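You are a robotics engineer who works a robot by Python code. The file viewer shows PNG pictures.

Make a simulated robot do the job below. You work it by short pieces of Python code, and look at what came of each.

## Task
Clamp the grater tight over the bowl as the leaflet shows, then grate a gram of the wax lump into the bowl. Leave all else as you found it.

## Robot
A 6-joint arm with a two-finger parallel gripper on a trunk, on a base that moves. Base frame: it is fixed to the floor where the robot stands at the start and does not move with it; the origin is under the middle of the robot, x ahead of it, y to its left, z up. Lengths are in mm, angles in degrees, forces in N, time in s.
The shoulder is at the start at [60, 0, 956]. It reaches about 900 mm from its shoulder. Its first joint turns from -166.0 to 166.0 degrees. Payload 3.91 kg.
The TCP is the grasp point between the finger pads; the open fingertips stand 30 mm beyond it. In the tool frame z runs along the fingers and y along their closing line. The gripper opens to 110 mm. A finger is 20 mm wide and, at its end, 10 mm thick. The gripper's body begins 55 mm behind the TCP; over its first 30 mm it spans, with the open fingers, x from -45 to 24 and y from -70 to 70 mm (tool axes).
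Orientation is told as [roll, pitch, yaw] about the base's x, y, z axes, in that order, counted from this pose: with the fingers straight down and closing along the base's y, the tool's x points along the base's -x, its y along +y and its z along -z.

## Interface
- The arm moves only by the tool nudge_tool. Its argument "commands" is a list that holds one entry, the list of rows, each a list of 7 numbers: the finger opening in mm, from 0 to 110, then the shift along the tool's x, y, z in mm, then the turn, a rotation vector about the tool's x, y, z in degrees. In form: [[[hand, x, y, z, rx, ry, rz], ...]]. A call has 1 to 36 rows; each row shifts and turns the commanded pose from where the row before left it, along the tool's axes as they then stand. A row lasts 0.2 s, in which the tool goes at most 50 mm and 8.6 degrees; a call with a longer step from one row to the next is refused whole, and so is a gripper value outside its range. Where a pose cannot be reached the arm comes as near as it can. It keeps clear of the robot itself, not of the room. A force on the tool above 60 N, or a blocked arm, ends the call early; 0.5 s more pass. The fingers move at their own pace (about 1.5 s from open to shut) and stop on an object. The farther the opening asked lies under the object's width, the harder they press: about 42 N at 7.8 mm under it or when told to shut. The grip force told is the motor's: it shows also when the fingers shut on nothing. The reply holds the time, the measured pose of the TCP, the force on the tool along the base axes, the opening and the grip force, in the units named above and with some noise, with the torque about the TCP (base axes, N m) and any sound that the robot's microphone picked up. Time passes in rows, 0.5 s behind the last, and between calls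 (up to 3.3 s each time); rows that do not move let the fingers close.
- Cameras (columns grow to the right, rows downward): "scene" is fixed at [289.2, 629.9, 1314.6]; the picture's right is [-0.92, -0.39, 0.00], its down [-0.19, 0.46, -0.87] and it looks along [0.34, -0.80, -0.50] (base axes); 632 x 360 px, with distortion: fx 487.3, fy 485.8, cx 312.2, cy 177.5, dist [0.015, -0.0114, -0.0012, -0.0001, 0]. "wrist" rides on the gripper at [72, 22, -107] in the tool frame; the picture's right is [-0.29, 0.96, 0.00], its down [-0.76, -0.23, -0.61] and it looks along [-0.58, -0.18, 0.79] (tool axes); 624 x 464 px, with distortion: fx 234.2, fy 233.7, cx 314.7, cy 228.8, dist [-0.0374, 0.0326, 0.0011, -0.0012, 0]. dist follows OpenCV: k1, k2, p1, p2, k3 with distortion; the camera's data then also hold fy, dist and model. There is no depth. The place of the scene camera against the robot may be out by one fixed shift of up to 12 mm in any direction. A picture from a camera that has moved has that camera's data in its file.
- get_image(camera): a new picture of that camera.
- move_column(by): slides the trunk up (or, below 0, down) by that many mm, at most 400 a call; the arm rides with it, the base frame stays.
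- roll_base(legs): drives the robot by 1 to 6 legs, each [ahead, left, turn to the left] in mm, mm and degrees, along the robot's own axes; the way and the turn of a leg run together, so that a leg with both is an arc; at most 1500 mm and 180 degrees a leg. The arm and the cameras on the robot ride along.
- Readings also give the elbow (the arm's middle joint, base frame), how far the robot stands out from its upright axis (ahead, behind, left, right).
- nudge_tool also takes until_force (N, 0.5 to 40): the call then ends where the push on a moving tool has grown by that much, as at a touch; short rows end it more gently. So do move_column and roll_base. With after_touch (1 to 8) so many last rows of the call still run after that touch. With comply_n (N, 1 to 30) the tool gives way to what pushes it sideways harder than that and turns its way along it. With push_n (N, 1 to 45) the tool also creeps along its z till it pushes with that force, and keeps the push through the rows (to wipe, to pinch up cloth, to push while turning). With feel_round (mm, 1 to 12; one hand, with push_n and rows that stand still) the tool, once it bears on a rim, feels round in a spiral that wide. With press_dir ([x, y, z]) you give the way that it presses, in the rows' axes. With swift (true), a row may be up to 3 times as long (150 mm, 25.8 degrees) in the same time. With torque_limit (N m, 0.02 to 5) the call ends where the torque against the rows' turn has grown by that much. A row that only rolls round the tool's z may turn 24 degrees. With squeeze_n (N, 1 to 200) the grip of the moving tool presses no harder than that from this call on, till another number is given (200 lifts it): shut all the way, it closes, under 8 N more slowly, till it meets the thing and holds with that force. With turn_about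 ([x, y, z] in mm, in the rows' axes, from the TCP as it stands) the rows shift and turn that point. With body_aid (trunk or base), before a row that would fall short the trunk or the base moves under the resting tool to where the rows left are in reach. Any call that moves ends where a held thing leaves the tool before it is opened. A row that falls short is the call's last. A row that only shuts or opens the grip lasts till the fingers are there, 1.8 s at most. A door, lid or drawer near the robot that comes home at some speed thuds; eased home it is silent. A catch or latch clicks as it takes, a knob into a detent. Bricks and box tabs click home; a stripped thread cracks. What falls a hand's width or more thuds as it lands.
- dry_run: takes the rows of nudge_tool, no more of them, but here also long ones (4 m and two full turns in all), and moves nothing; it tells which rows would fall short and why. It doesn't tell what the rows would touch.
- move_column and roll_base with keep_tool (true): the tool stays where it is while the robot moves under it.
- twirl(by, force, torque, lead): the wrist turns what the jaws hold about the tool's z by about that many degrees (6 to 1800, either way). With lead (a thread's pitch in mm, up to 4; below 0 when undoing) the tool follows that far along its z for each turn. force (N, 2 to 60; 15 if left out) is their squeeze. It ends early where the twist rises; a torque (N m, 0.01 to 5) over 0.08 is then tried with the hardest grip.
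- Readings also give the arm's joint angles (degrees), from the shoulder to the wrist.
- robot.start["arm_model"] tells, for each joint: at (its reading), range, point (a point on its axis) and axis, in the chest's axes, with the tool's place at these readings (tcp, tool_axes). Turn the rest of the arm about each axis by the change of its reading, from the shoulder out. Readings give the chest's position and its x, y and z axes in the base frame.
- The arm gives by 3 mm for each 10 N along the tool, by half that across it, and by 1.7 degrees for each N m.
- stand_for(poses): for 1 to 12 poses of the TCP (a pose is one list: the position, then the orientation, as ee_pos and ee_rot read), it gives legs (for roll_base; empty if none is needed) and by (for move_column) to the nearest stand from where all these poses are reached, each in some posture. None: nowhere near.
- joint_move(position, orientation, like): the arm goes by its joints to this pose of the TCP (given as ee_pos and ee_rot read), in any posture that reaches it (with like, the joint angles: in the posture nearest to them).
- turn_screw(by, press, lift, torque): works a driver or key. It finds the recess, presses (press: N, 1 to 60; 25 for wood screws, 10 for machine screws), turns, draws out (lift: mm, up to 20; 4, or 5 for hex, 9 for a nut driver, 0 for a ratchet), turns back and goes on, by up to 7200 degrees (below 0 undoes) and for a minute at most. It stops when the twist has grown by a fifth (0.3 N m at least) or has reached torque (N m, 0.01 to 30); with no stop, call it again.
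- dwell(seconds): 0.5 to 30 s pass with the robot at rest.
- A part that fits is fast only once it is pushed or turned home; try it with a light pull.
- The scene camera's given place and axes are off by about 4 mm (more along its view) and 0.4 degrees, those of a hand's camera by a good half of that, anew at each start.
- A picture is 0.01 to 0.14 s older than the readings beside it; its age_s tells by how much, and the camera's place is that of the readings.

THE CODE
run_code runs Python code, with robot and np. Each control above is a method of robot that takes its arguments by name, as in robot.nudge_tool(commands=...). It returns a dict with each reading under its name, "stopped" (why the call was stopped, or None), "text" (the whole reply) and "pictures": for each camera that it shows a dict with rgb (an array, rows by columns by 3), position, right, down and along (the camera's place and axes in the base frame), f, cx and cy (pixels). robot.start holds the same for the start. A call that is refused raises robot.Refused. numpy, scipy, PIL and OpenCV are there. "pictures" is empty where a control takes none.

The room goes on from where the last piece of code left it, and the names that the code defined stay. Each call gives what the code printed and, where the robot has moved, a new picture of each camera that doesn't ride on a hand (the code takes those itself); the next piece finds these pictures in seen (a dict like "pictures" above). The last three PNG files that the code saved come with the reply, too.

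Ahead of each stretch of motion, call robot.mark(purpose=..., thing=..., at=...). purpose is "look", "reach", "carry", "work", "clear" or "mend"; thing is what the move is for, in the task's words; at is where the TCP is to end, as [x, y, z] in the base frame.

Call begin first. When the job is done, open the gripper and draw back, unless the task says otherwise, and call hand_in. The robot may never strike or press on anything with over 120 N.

Request:
begin()

```text
The code runs in /workdir/runs/start0.
clock: 0.0
ee_pos: [371.9, -26.9, 1041.5]
ee_rot: [0.0, 0.0, 0.0]
contact_force: [-0.7, 0.4, 0.2]
moment: [0.0, 0.02, 0.04]
opening: 110.1
grasp_force: 0.0
joint angles: [5.1, 2.1, 0.0, 95.6, 0.0, 82.3, -5.1]
elbow: [43.9, 2.5, 1321.6]
trunk travel left (down, up): [-396.0, 194.0]
robot x, y, heading: [-2.8, -0.1, 0.1]
stands out: [416.0, 296.0, 296.0, 296.0]
chest position: [-0.1, -1.0, 955.7]
chest axes: [[1.0, 0.0, -0.0002], [0.0, 1.0, -0.0004], [0.0002, 0.0004, 1.0]]
at 0 s; pictures: scene
```

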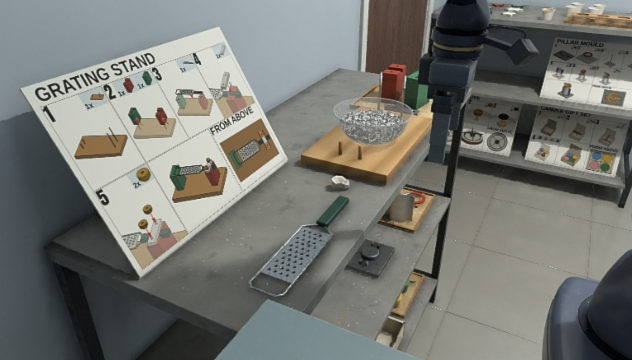

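```python
from PIL import Image
import cv2
print({k:v for k,v in robot.start.items() if k not in('pictures',)})
s=robot.get_image(camera='scene'); w=robot.get_image(camera='wrist')
print(s.keys()); 
S0=s['pictures']['scene']; W0=w['pictures']['wrist']
print({k:v for k,v in S0.items() if k!='rgb'});print({k:v for k,v in W0.items() if k!='rgb'})
def save(rgb,name,k=2,box=None):
    im=Image.fromarray(np.asarray(rgb).astype(np.uint8))
    if box: im=im.crop(box)
    im.resize((int(im.width*k),int(im.height*k)),Image.LANCZOS).save(name)
save(S0['rgb'],'s.png',3); save(W0['rgb'],'w.png',2); save(S0['rgb'],'leaf.png',5,(10,20,300,290))
```

```text
{'stopped': None, 'text': 'clock: 0.0\nee_pos: [371.9, -26.9, 1041.5]\nee_rot: [0.0, 0.0, 0.0]\ncontact_force: [-0.7, 0.4, 0.2]\nmoment: [0.0, 0.02, 0.04]\nopening: 110.1\ngrasp_force: 0.0\njoint angles: [5.1, 2.1, 0.0, 95.6, 0.0, 82.3, -5.1]\nelbow: [43.9, 2.5, 1321.6]\ntrunk travel left (down, up): [-396.0, 194.0]\nrobot x, y, heading: [-2.8, -0.1, 0.1]\nstands out: [416.0, 296.0, 296.0, 296.0]\nchest position: [-0.1, -1.0, 955.7]\nchest axes: [[1.0, 0.0, -0.0002], [0.0, 1.0, -0.0004], [0.0002, 0.0004, 1.0]]', 'clock': 0.0, 'ee_pos': [371.9, -26.9, 1041.5], 'ee_rot': [0.0, 0.0, 0.0], 'contact_force': [-0.7, 0.4, 0.2], 'moment': [0.0, 0.02, 0.04], 'opening': 110.1, 'grasp_force': 0.0, 'joint angles': [5.1, 2.1, 0.0, 95.6, 0.0, 82.3, -5.1], 'elbow': [43.9, 2.5, 1321.6], 'trunk travel left (down, up)': [-396.0, 194.0], 'robot x, y, heading': [-2.8, -0.1, 0.1], 'stands out': [416.0, 296.0, 296.0, 296.0], 'chest position': [-0.1, -1.0, 955.7], 'chest axes': [[1.0, 0.0, -0.0002], [0.0, 1.0, -0.0004], [0.0002, 0.0004, 1.0]], 'arm_model': {'at': [5.07, 2.1, 0.0, 95.58, -0.01, 82.32, -5.07], 'range': [[-164.0, 164.0], [-84.0, 118.0], [0.0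, 0.0], [2.0, 152.0], [-164.0, 164.0], [-115.0, 115.0], [-172.0, 172.0]], 'point': [[59.9, -0.3, -165.5], [59.8, -0.4, 0.2], [63.8, -0.8, 109.3], [43.2, 0.9, 365.0], [145.3, -8.1, 320.9], [370.9, -28.1, 290.4], [370.9, -28.1, 220.4]], 'axis': [[0.0002, 0.0004, -1.0], [0.0884, 0.9961, 0.0004], [0.0, 0.0, 0.0], [0.0884, 0.9961, 0.0004], [0.9872, -0.0875, -0.1335], [0.0884, 0.9961, 0.0003], [0.0002, 0.0003, -1.0]], 'slides': [False, False, False, False, False, False, False], 'tcp': [370.9, -28.0, 85.4], 'tool_axes': [[-1.0, 0.0, -0.0002], [0.0, 1.0, 0.0003], [0.0002, 0.0003, -1.0]]}}
dict_keys(['stopped', 'text', 'taken', 'pictures'])
{'position': array([ 289.2,  629.9, 1314.6]), 'right': array([-0.9225, -0.3861,  0.    ]), 'down': array([-0.1914,  0.4573, -0.8685]), 'along': array([ 0.3353, -0.8011, -0.4958]), 'f': 487.3, 'cx': 312.2, 'cy': 177.5, 'fy': 485.8, 'dist': array([ 0.015 , -0.0114, -0.0012, -0.0001,  0.    ]), 'model': 'radial', 'age_s': 0.062}
{'position': array([ 299.5,   -4.8, 1147.5]), 'right': array([ 2.890e-01,  9.574e-01, -5.000e-04]), 'down': array([ 0.7605, -0.2292,  0.6075]), 'along': array([ 0.5814, -0.176 , -0.7943]), 'f': 234.2, 'cx': 314.7, 'cy': 228.8, 'fy': 233.7, 'dist': array([-0.0374,  0.0326,  0.0011, -0.0012,  0.    ]), 'model': 'radial', 'age_s': 0.05}
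at 0 s; pictures: s.png, w.png, leaf.png
```

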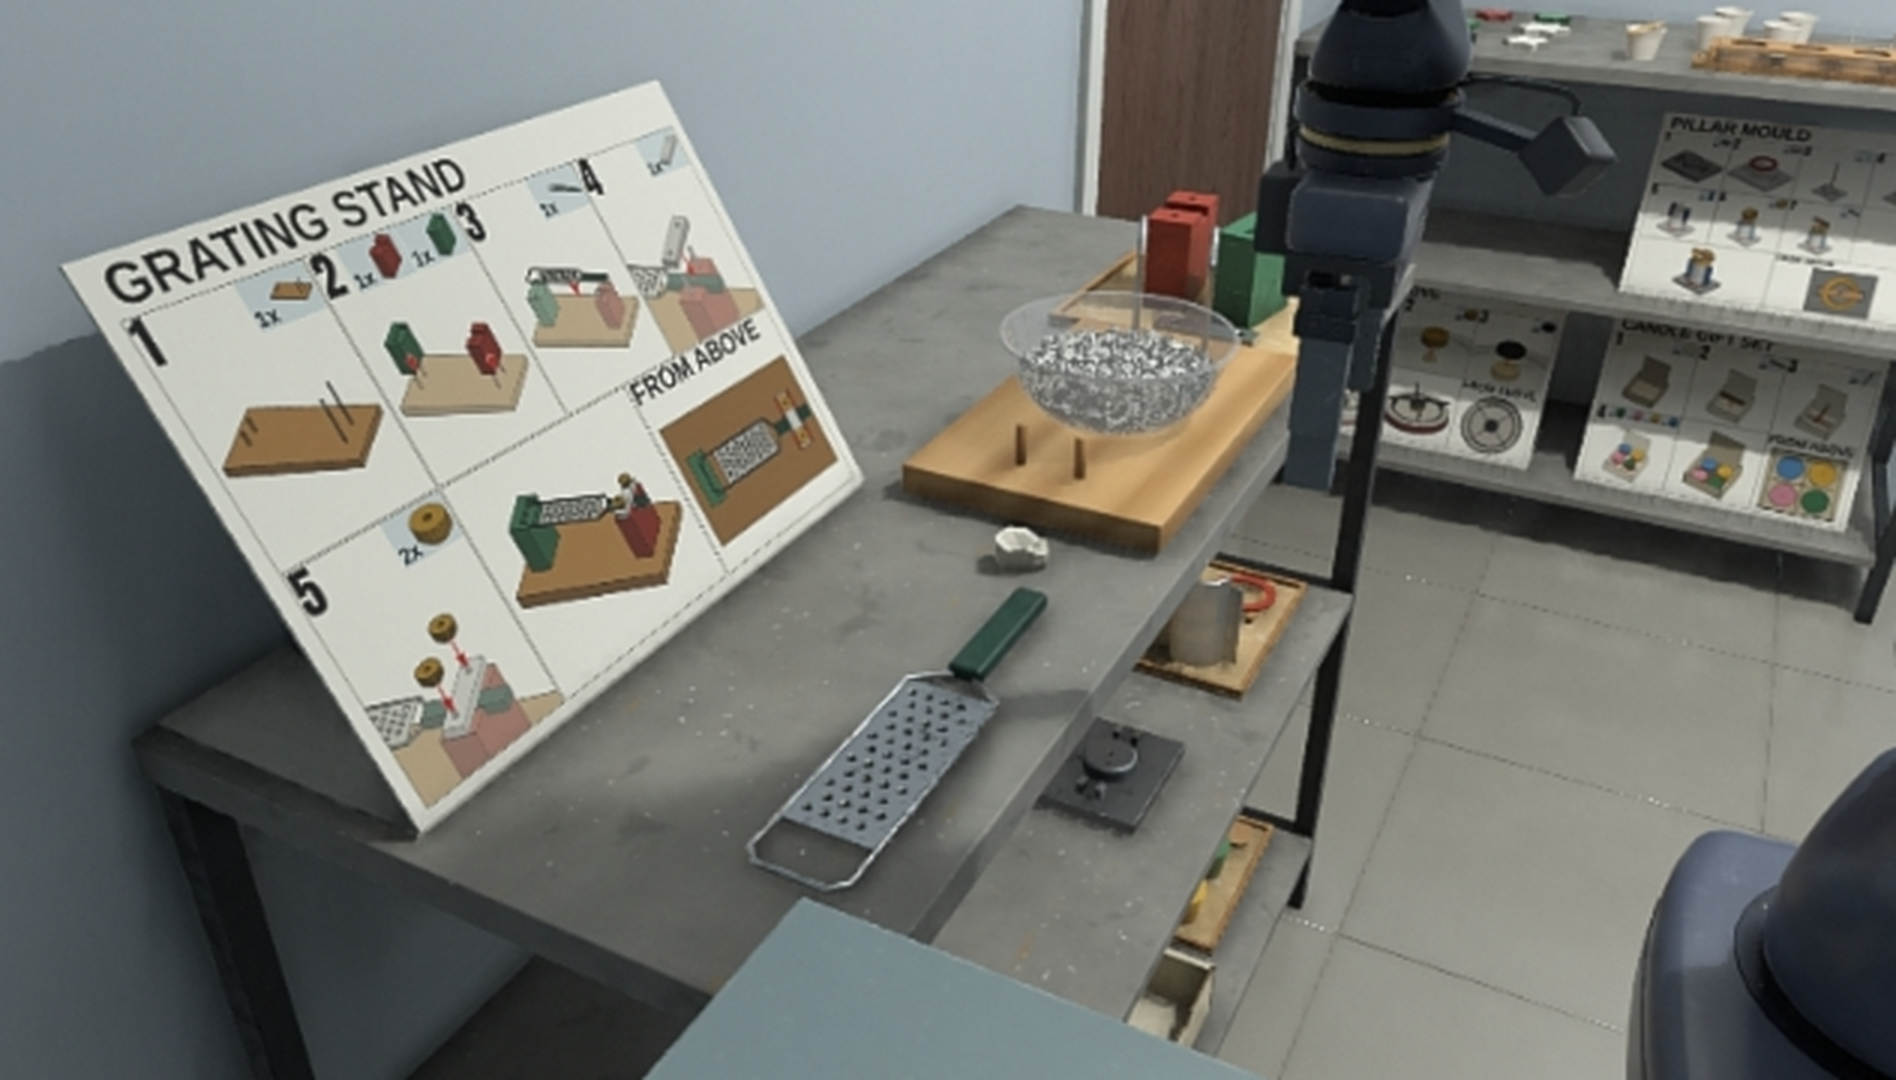

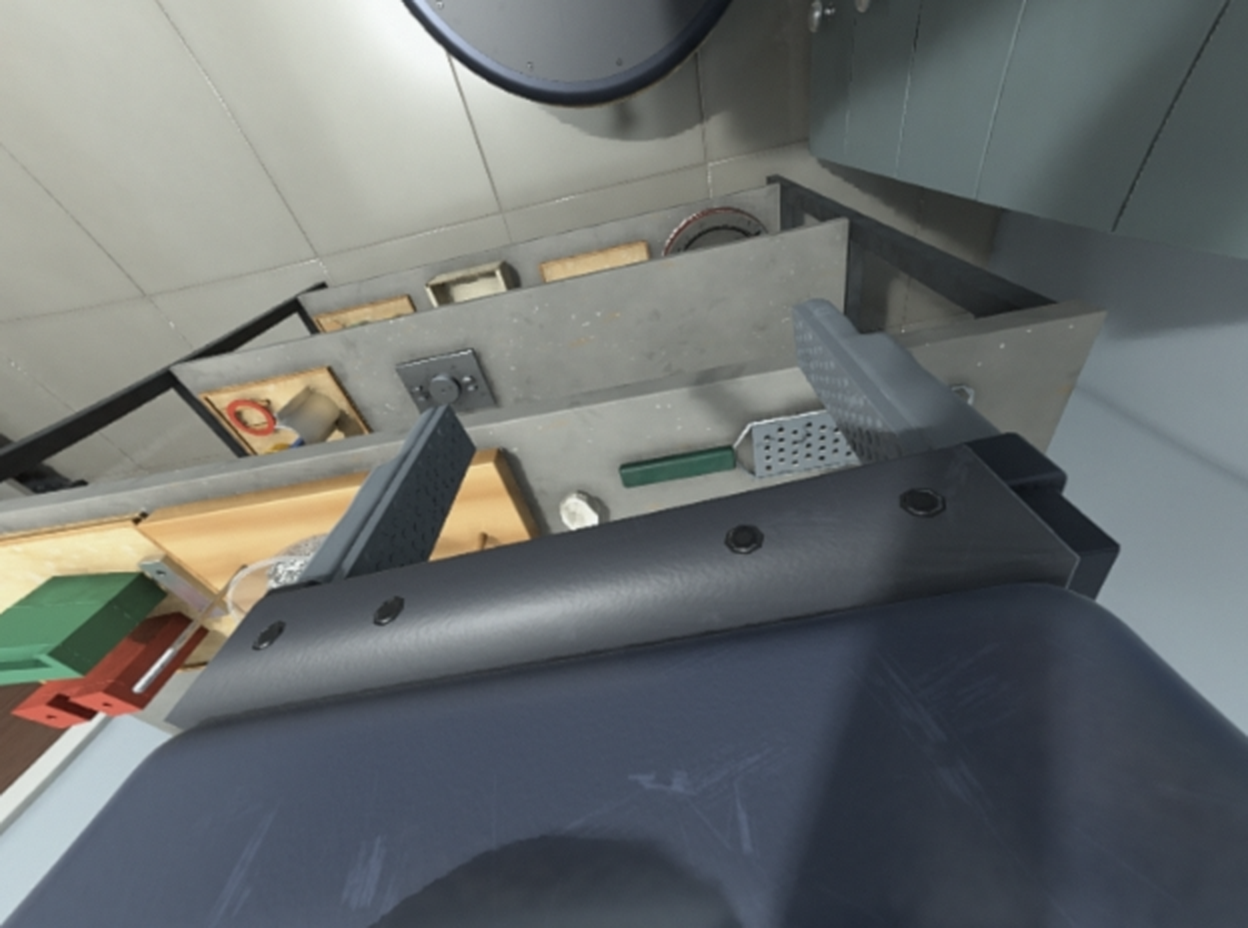

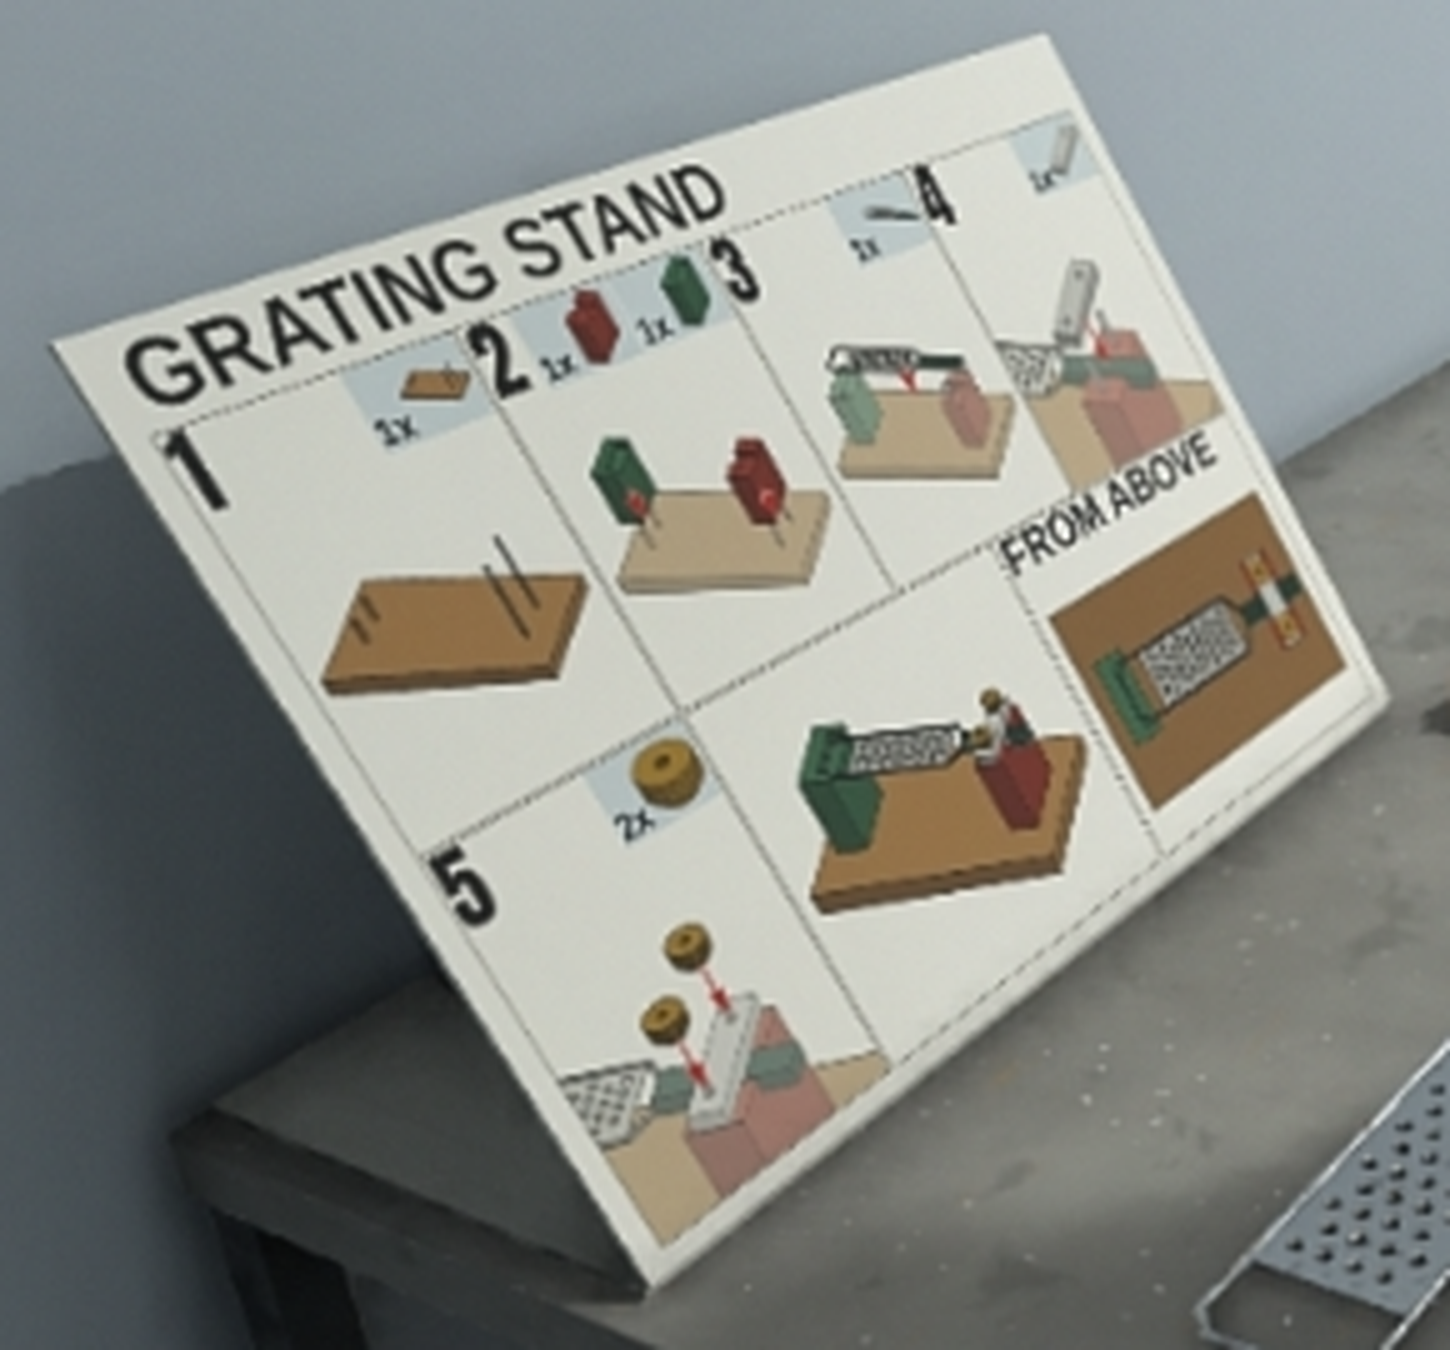

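```python
from scipy.spatial.transform import Rotation as Rot
def grab(cam,n=6):
    ps=[robot.get_image(camera=cam)['pictures'][cam] for i in range(n)]
    p=dict(ps[-1]); p['rgb']=np.mean([q['rgb'].astype(float) for q in ps],0)
    for k in('position','right','down','along'): p[k]=np.mean([q[k] for q in ps],0)
    return p
def KD(p): return np.array([[p['f'],0,p['cx']],[0,p['fy'],p['cy']],[0,0,1.]]),np.array(p['dist'],float)
def CR(p): return np.array([p['right'],p['down'],p['along']]).T
def ray(p,u,v):
    K,D=KD(p); x=cv2.undistortPointsIter(np.array([[[u,v]]],float),K,D,None,None,(3,50,1e-8))[0,0]
    d=CR(p)@np.array([x[0],x[1],1.]); return np.array(p['position'],float),d/np.linalg.norm(d)
def onz(p,u,v,z):
    o,d=ray(p,u,v); return o+d*(z-o[2])/d[2]
def proj(p,P):
    K,D=KD(p); P=np.atleast_2d(np.array(P,float)); c=(P-p['position'])@CR(p)
    return cv2.projectPoints(c.reshape(-1,1,3),np.zeros(3),np.zeros(3),K,D)[0][:,0]
def tri(*obs):
    A=np.zeros((3,3));b=np.zeros(3);rs=[]
    for p,u,v in obs:
        o,d=ray(p,u,v);M=np.eye(3)-np.outer(d,d);A+=M;b+=M@o;rs.append((o,M))
    X=np.linalg.solve(A,b);return X.round(1),[round(float(np.linalg.norm(M@(X-o))),1) for o,M in rs]
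def up(u,v,k,box=(0,0)): return ((u+.5)/k-.5+box[0],(v+.5)/k-.5+box[1])
S0=grab('scene',16);W0=grab('wrist',8)
print(robot.get_image(camera='scene')['text'])
src=np.float32([up(52,343,5,(10,20)),up(1045,33,5,(10,20)),up(1390,700,5,(10,20)),up(650,1290,5,(10,20))])
H=cv2.getPerspectiveTransform(src,np.float32([[0,0],[1600,0],[1600,1130],[0,1130]]))
Image.fromarray(cv2.warpPerspective(S0['rgb'].astype(np.uint8),H,(1600,1130),flags=cv2.INTER_LANCZOS4)).save('leaf.png')
save(S0['rgb'],'s.png',8,(290,50,470,200))
save(W0['rgb'],'w.png',6,(0,200,320,380))
print('wax',tri((S0,*up(1020,548,3)),(W0,*up(579,510,2))))
print('handle end',tri((S0,*up(1032,592,3)),(W0,*up(622,477,2))))
print('board corner',tri((S0,*up(1162,527,3)),(W0,*up(497,459,2))))
print('pin top',tri((S0,*up(1079,477,3)),(W0,*up(484,536,2))))
```

```text
taken
wax (array([ 552.3, -127.2,  851.4]), [4.4, 4.4])
handle end (array([528.1, -81. , 850.8]), [4.3, 4.3])
board corner (array([ 471.4, -161.4,  866.4]), [4.8, 4.8])
pin top (array([ 540.8, -207.3,  868. ]), [6.3, 6.3])
at 0 s; pictures: leaf.png, s.png, w.png
```

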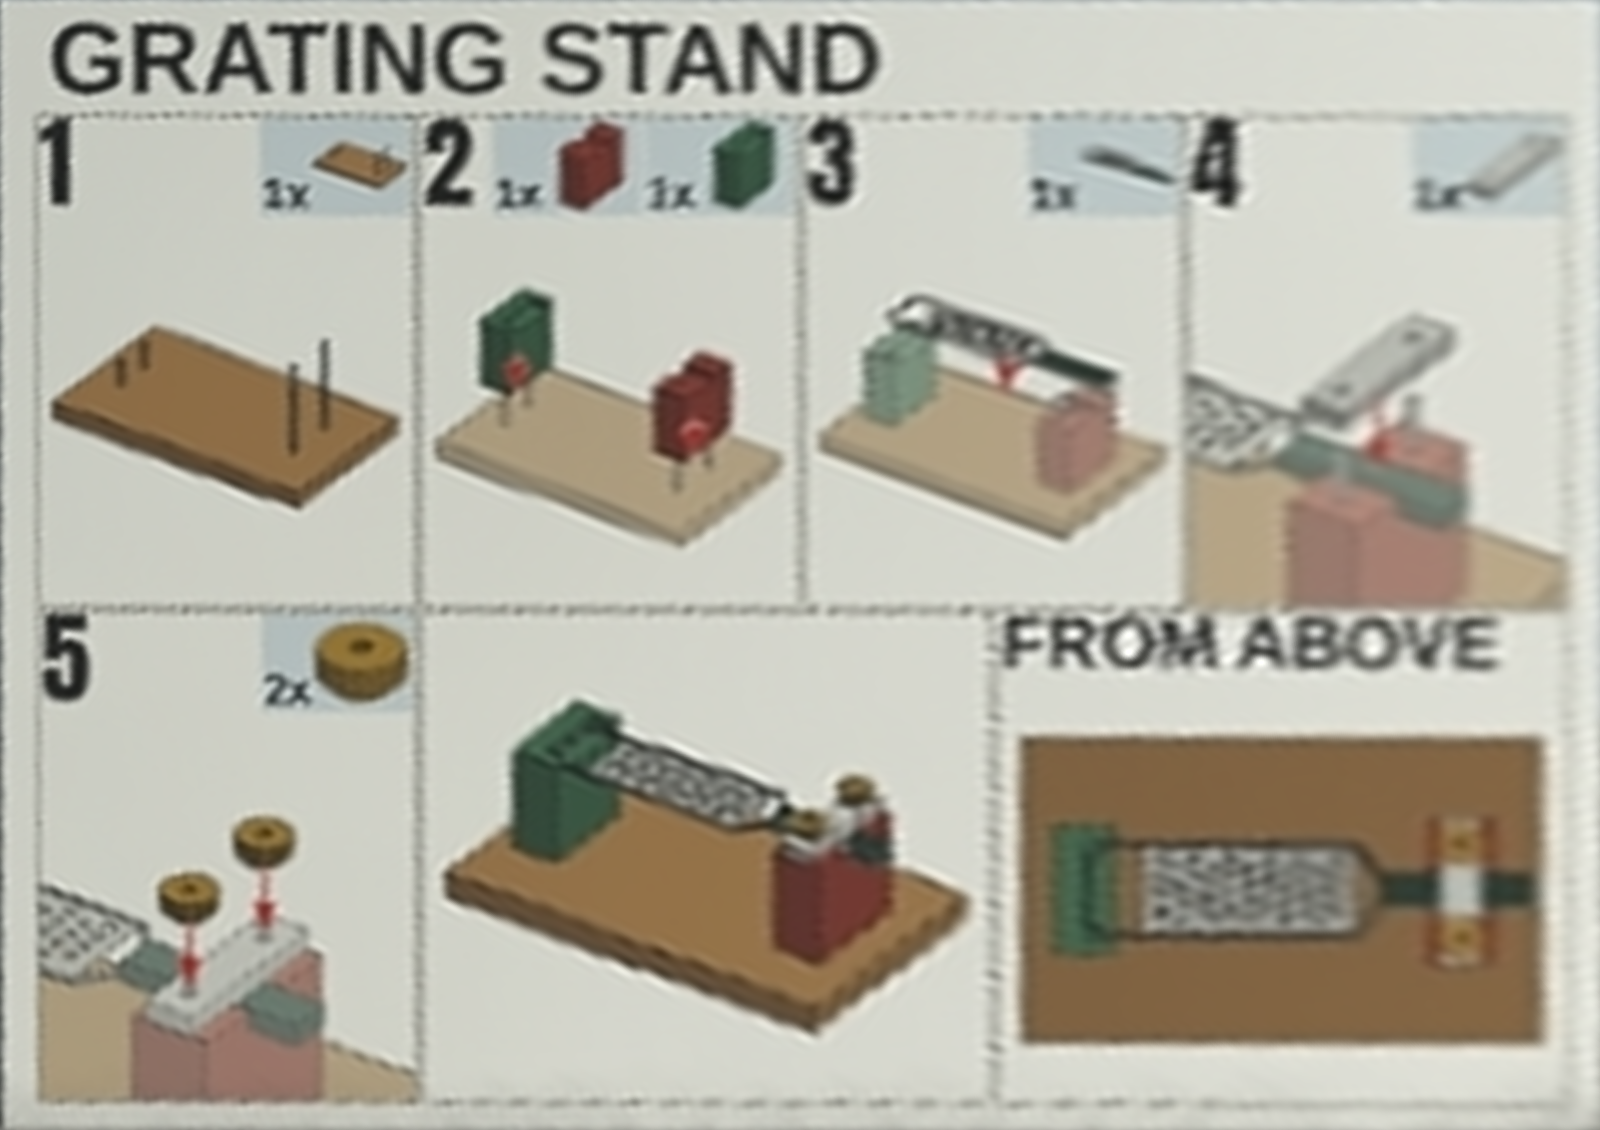

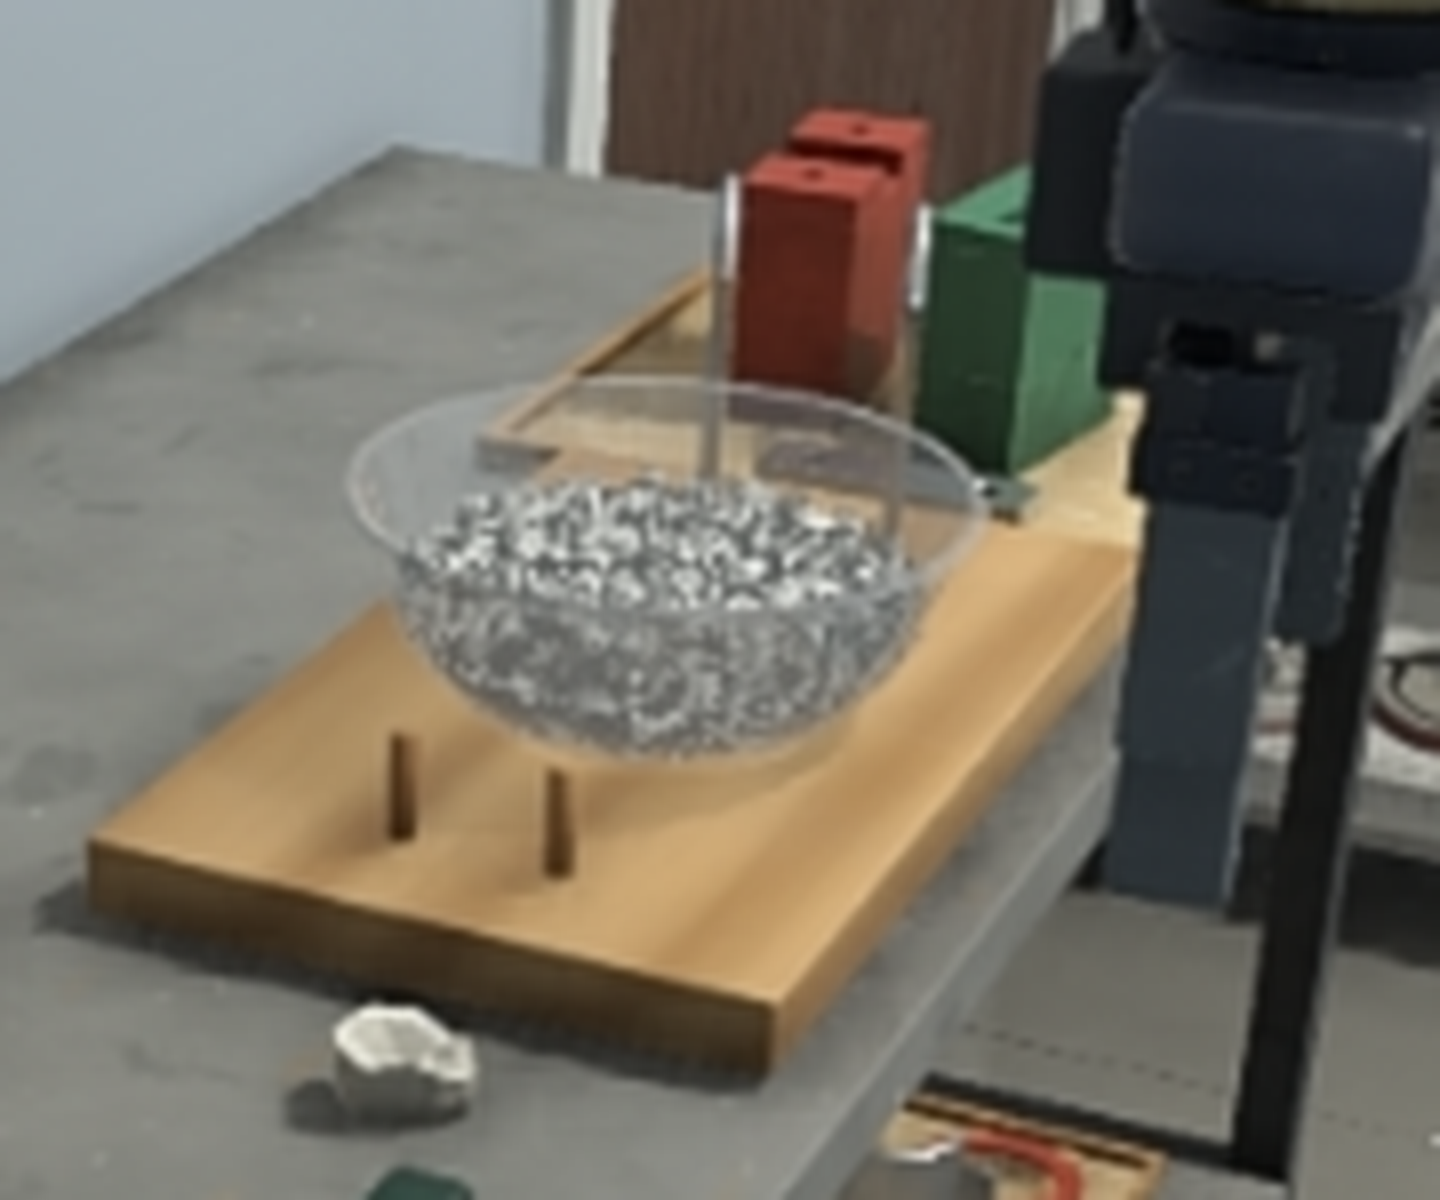

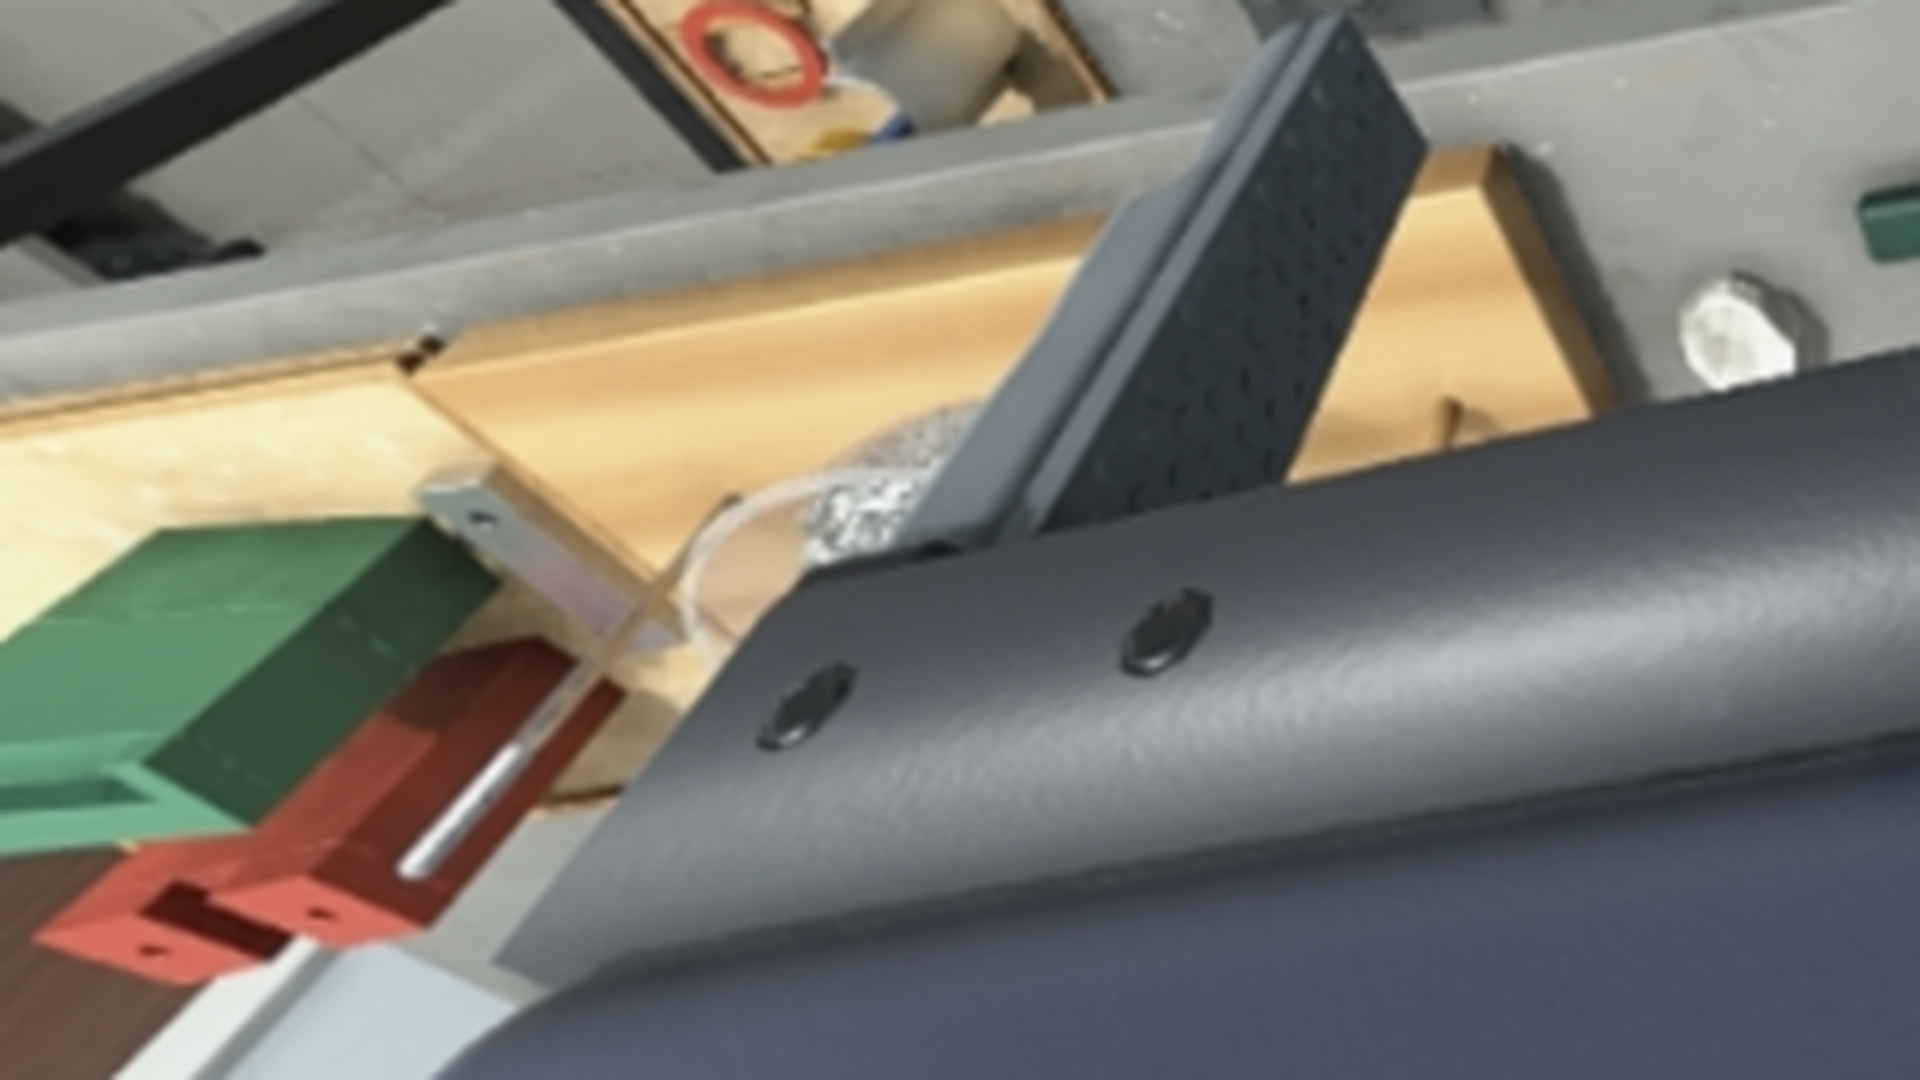

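```python
s=lambda u,v:(S0,*up(u,v,8,(290,50))); w=lambda u,v:(W0,*up(u,v,6,(0,200)))
print('red hole near',tri(s(815,173),w(320,913)))
print('red hole far',tri(s(860,128),w(152,950)))
print('stud top',tri(s(925,205),w(412,870)))
print('pin base',tri(s(558,873),w(1452,402)))
print('board c',tri(s(778,1005),w(1480,185)))
print('board c low',tri(s(770,1080),w(1497,145)))
print('green top near far-x',tri(s(935,213),w(250,825)))
print('green top near near-x',tri(s(1028,235),w(145,765)))
print('green bottom',tri(s(1008,478),w(425,518)))
print('bar hole',tri(s(988,490),w(480,517)))
for n,(u,v) in dict(b1=(778,1005),b2=(90,838),b3=(560,450),pin1=(558,873),pin2=(402,835)).items(): print(n,onz(*s(u,v),868).round(1))
print(onz(*w(415,378),862),onz(*w(1480,185),862))
for n,(u,v) in dict(l1=(420,832),l2=(862,482),t1=(1018,206),t2=(135,740),toe1=(750,860),toe2=(835,892),h1=(965,672),h2=(1030,595)).items(): print(n,onz(S0,*up(u,v,3),848).round(1))
```

```text
red hole near (array([ 570.1, -558.6,  943.1]), [5.8, 5.8])
red hole far (array([ 567.6, -606.9,  944.6]), [6.0, 6.0])
stud top (array([ 503.2, -406.1,  986.1]), [5.7, 5.7])
pin base (array([ 540.5, -207.9,  866.7]), [5.3, 5.3])
board c (array([ 473.2, -166.3,  864.3]), [5.3, 5.3])
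board c low (array([ 474.7, -167.6,  843.2]), [6.2, 6.2])
green top near far-x (array([ 524.3, -524.3,  945.5]), [5.3, 5.3])
green top near near-x (array([ 495.2, -520.7,  943.7]), [5.7, 5.7])
green bottom (array([ 498. , -536.1,  860.6]), [7.3, 7.3])
bar hole (array([ 499.9, -514.3,  864.3]), [7.2, 7.2])
b1 [ 466.3 -153.4  868. ]
b2 [ 648.9 -170.1  868. ]
b3 [ 621.8 -470.3  868. ]
pin1 [ 534.2 -197.3  868. ]
pin2 [ 576.9 -202.   868. ]
[ 456.06225899 -494.01695139  862.        ] [ 480.90967174 -170.28926567  862.        ]
l1 [720.2 234.3 848. ]
l2 [ 680.2 -169.9  848. ]
t1 [ 797.1 -804.1  848. ]
t2 [902.2 233.9 848. ]
toe1 [566.8 191.2 848. ]
toe2 [521.3 194.8 848. ]
h1 [531.1  12.8 848. ]
h2 [524.9 -76.6 848. ]
at 0 s; pictures: none, as the robot has not moved
```

```python
ps=[robot.get_image(camera='wrist')['pictures']['wrist'] for i in range(4)]
for p in ps: print(p['position'],p['along'])
print(np.abs(ps[0]['rgb'].astype(float)-ps[1]['rgb']).mean())
print(robot.stand_for(poses=[[569,-583,930,0,0,90],[569,-583,1090,0,0,90],[528,-408,1090,0,0,0],[528,-35,880,0,0,90],[528,-35,1050,0,0,90],[600,-680,880,0,0,0]]))
for n,(u,v) in dict(e1=(915,935),e2=(1285,415),e3=(1090,700)).items(): print(n,onz(S0,*up(u,v,3),845).round(1))
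for n,(u,v) in dict(leg1=(322,287),leg2=(772,178)).items(): print(n,onz(W0,*up(u,v,2),0).round(1))
for n,(u,v) in dict(e1=(1103,312),e2=(550,412),e3=(10,528)).items(): print(n,onz(W0,*up(u,v,2),842).round(1))
```

```text
[ 299.5   -4.8 1147.5] [ 0.5814 -0.176  -0.7943]
[ 299.5   -4.8 1147.5] [ 0.5814 -0.176  -0.7943]
[ 299.5   -4.8 1147.5] [ 0.5814 -0.176  -0.7943]
[ 299.5   -4.8 1147.5] [ 0.5814 -0.176  -0.7943]
4.601051337312113
{'stopped': None, 'text': 'legs: [[75.0, -375.0, 0.0]]\nby: 100.0', 'legs': [[75.0, -375.0, 0.0]], 'by': 100.0, 'pictures': {}}
e1 [478.8 202.4 845. ]
e2 [ 434.8 -396.8  845. ]
e3 [460.7   7.2 845. ]
leg1 [ 421.2 -822.5    0. ]
leg2 [505.1 249.5  -0. ]
e1 [496.3 264.1 842. ]
e2 [ 462.9 -118.1  842. ]
e3 [ 437.9 -625.4  842. ]
at 0 s; pictures: scene
```

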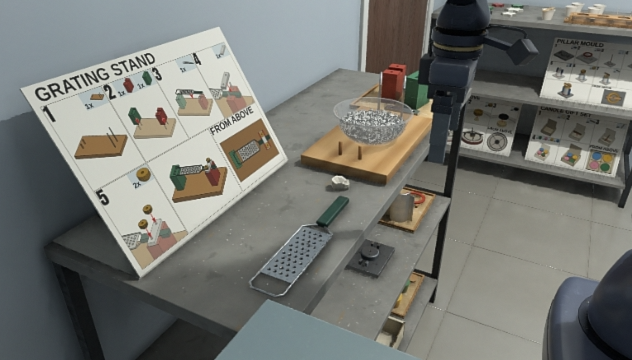

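```python
R0=np.diag([-1.,1,-1])
def Rof(e): return Rot.from_euler('xyz',e,degrees=True).as_matrix()@R0
def Eof(R): return Rot.from_matrix(R@R0).as_euler('xyz',degrees=True)
def brief(r):
    print('t',r['clock'],'pos',r['ee_pos'],'rot',r['ee_rot'],'F',r['contact_force'],'M',r['moment'],'open',r['opening'],'g',r['grasp_force'],'stop',r['stopped'],'J',r['joint angles'])
    std=('clock','ee_pos','ee_rot','contact_force','moment','opening','grasp_force','joint angles','elbow','trunk travel','robot x','stands out','chest')
    for l in r['text'].split('\n'):
        if not l.startswith(std): print('   >',l)
robot.mark(purpose='reach',thing='red post of the grating stand',at=[569,-583,935])
r=robot.move_column(by=100);brief(r)
V={}
V['0']=W0
V['1']=grab('wrist');V['1']['r']=r
r=robot.roll_base(legs=[[55,-360,0]]);print(r['text'])
V['2']=grab('wrist');V['2']['r']=r
S1=grab('scene',10)
save(V['1']['rgb'],'w1.png',2);save(V['2']['rgb'],'w2.png',3);save(S1['rgb'],'s.png',8,(290,50,470,200))
```

```text
t 1.8 pos [371.2, -27.0, 1140.1] rot [-0.1, 0.0, 0.0] F [0.3, 0.6, 0.1] M [-0.05, 0.0, 0.0] open 110.1 g 0.0 stop None J [5.1, 2.2, 0.0, 95.6, 0.0, 82.2, -5.1]
clock: 4.2
ee_pos: [425.8, -393.2, 1140.1]
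ee_rot: [-0.1, 0.0, 0.2]
contact_force: [0.6, -0.1, -0.9]
moment: [0.0, 0.02, 0.05]
opening: 110.1
grasp_force: 0.0
joint angles: [5.1, 2.2, 0.0, 95.6, 0.0, 82.3, -5.1]
elbow: [99.1, -364.9, 1421.1]
trunk travel left (down, up): [-496.0, 94.0]
robot x, y, heading: [53.0, -369.8, 0.0]
stands out: [417.0, 296.0, 296.0, 296.0]
chest position: [54.4, -366.7, 1055.5]
chest axes: [[1.0, 0.0041, -0.0001], [-0.0041, 1.0, -0.0007], [0.0001, 0.0007, 1.0]]
at 4 s; pictures: scene, w1.png, w2.png, s.png
```

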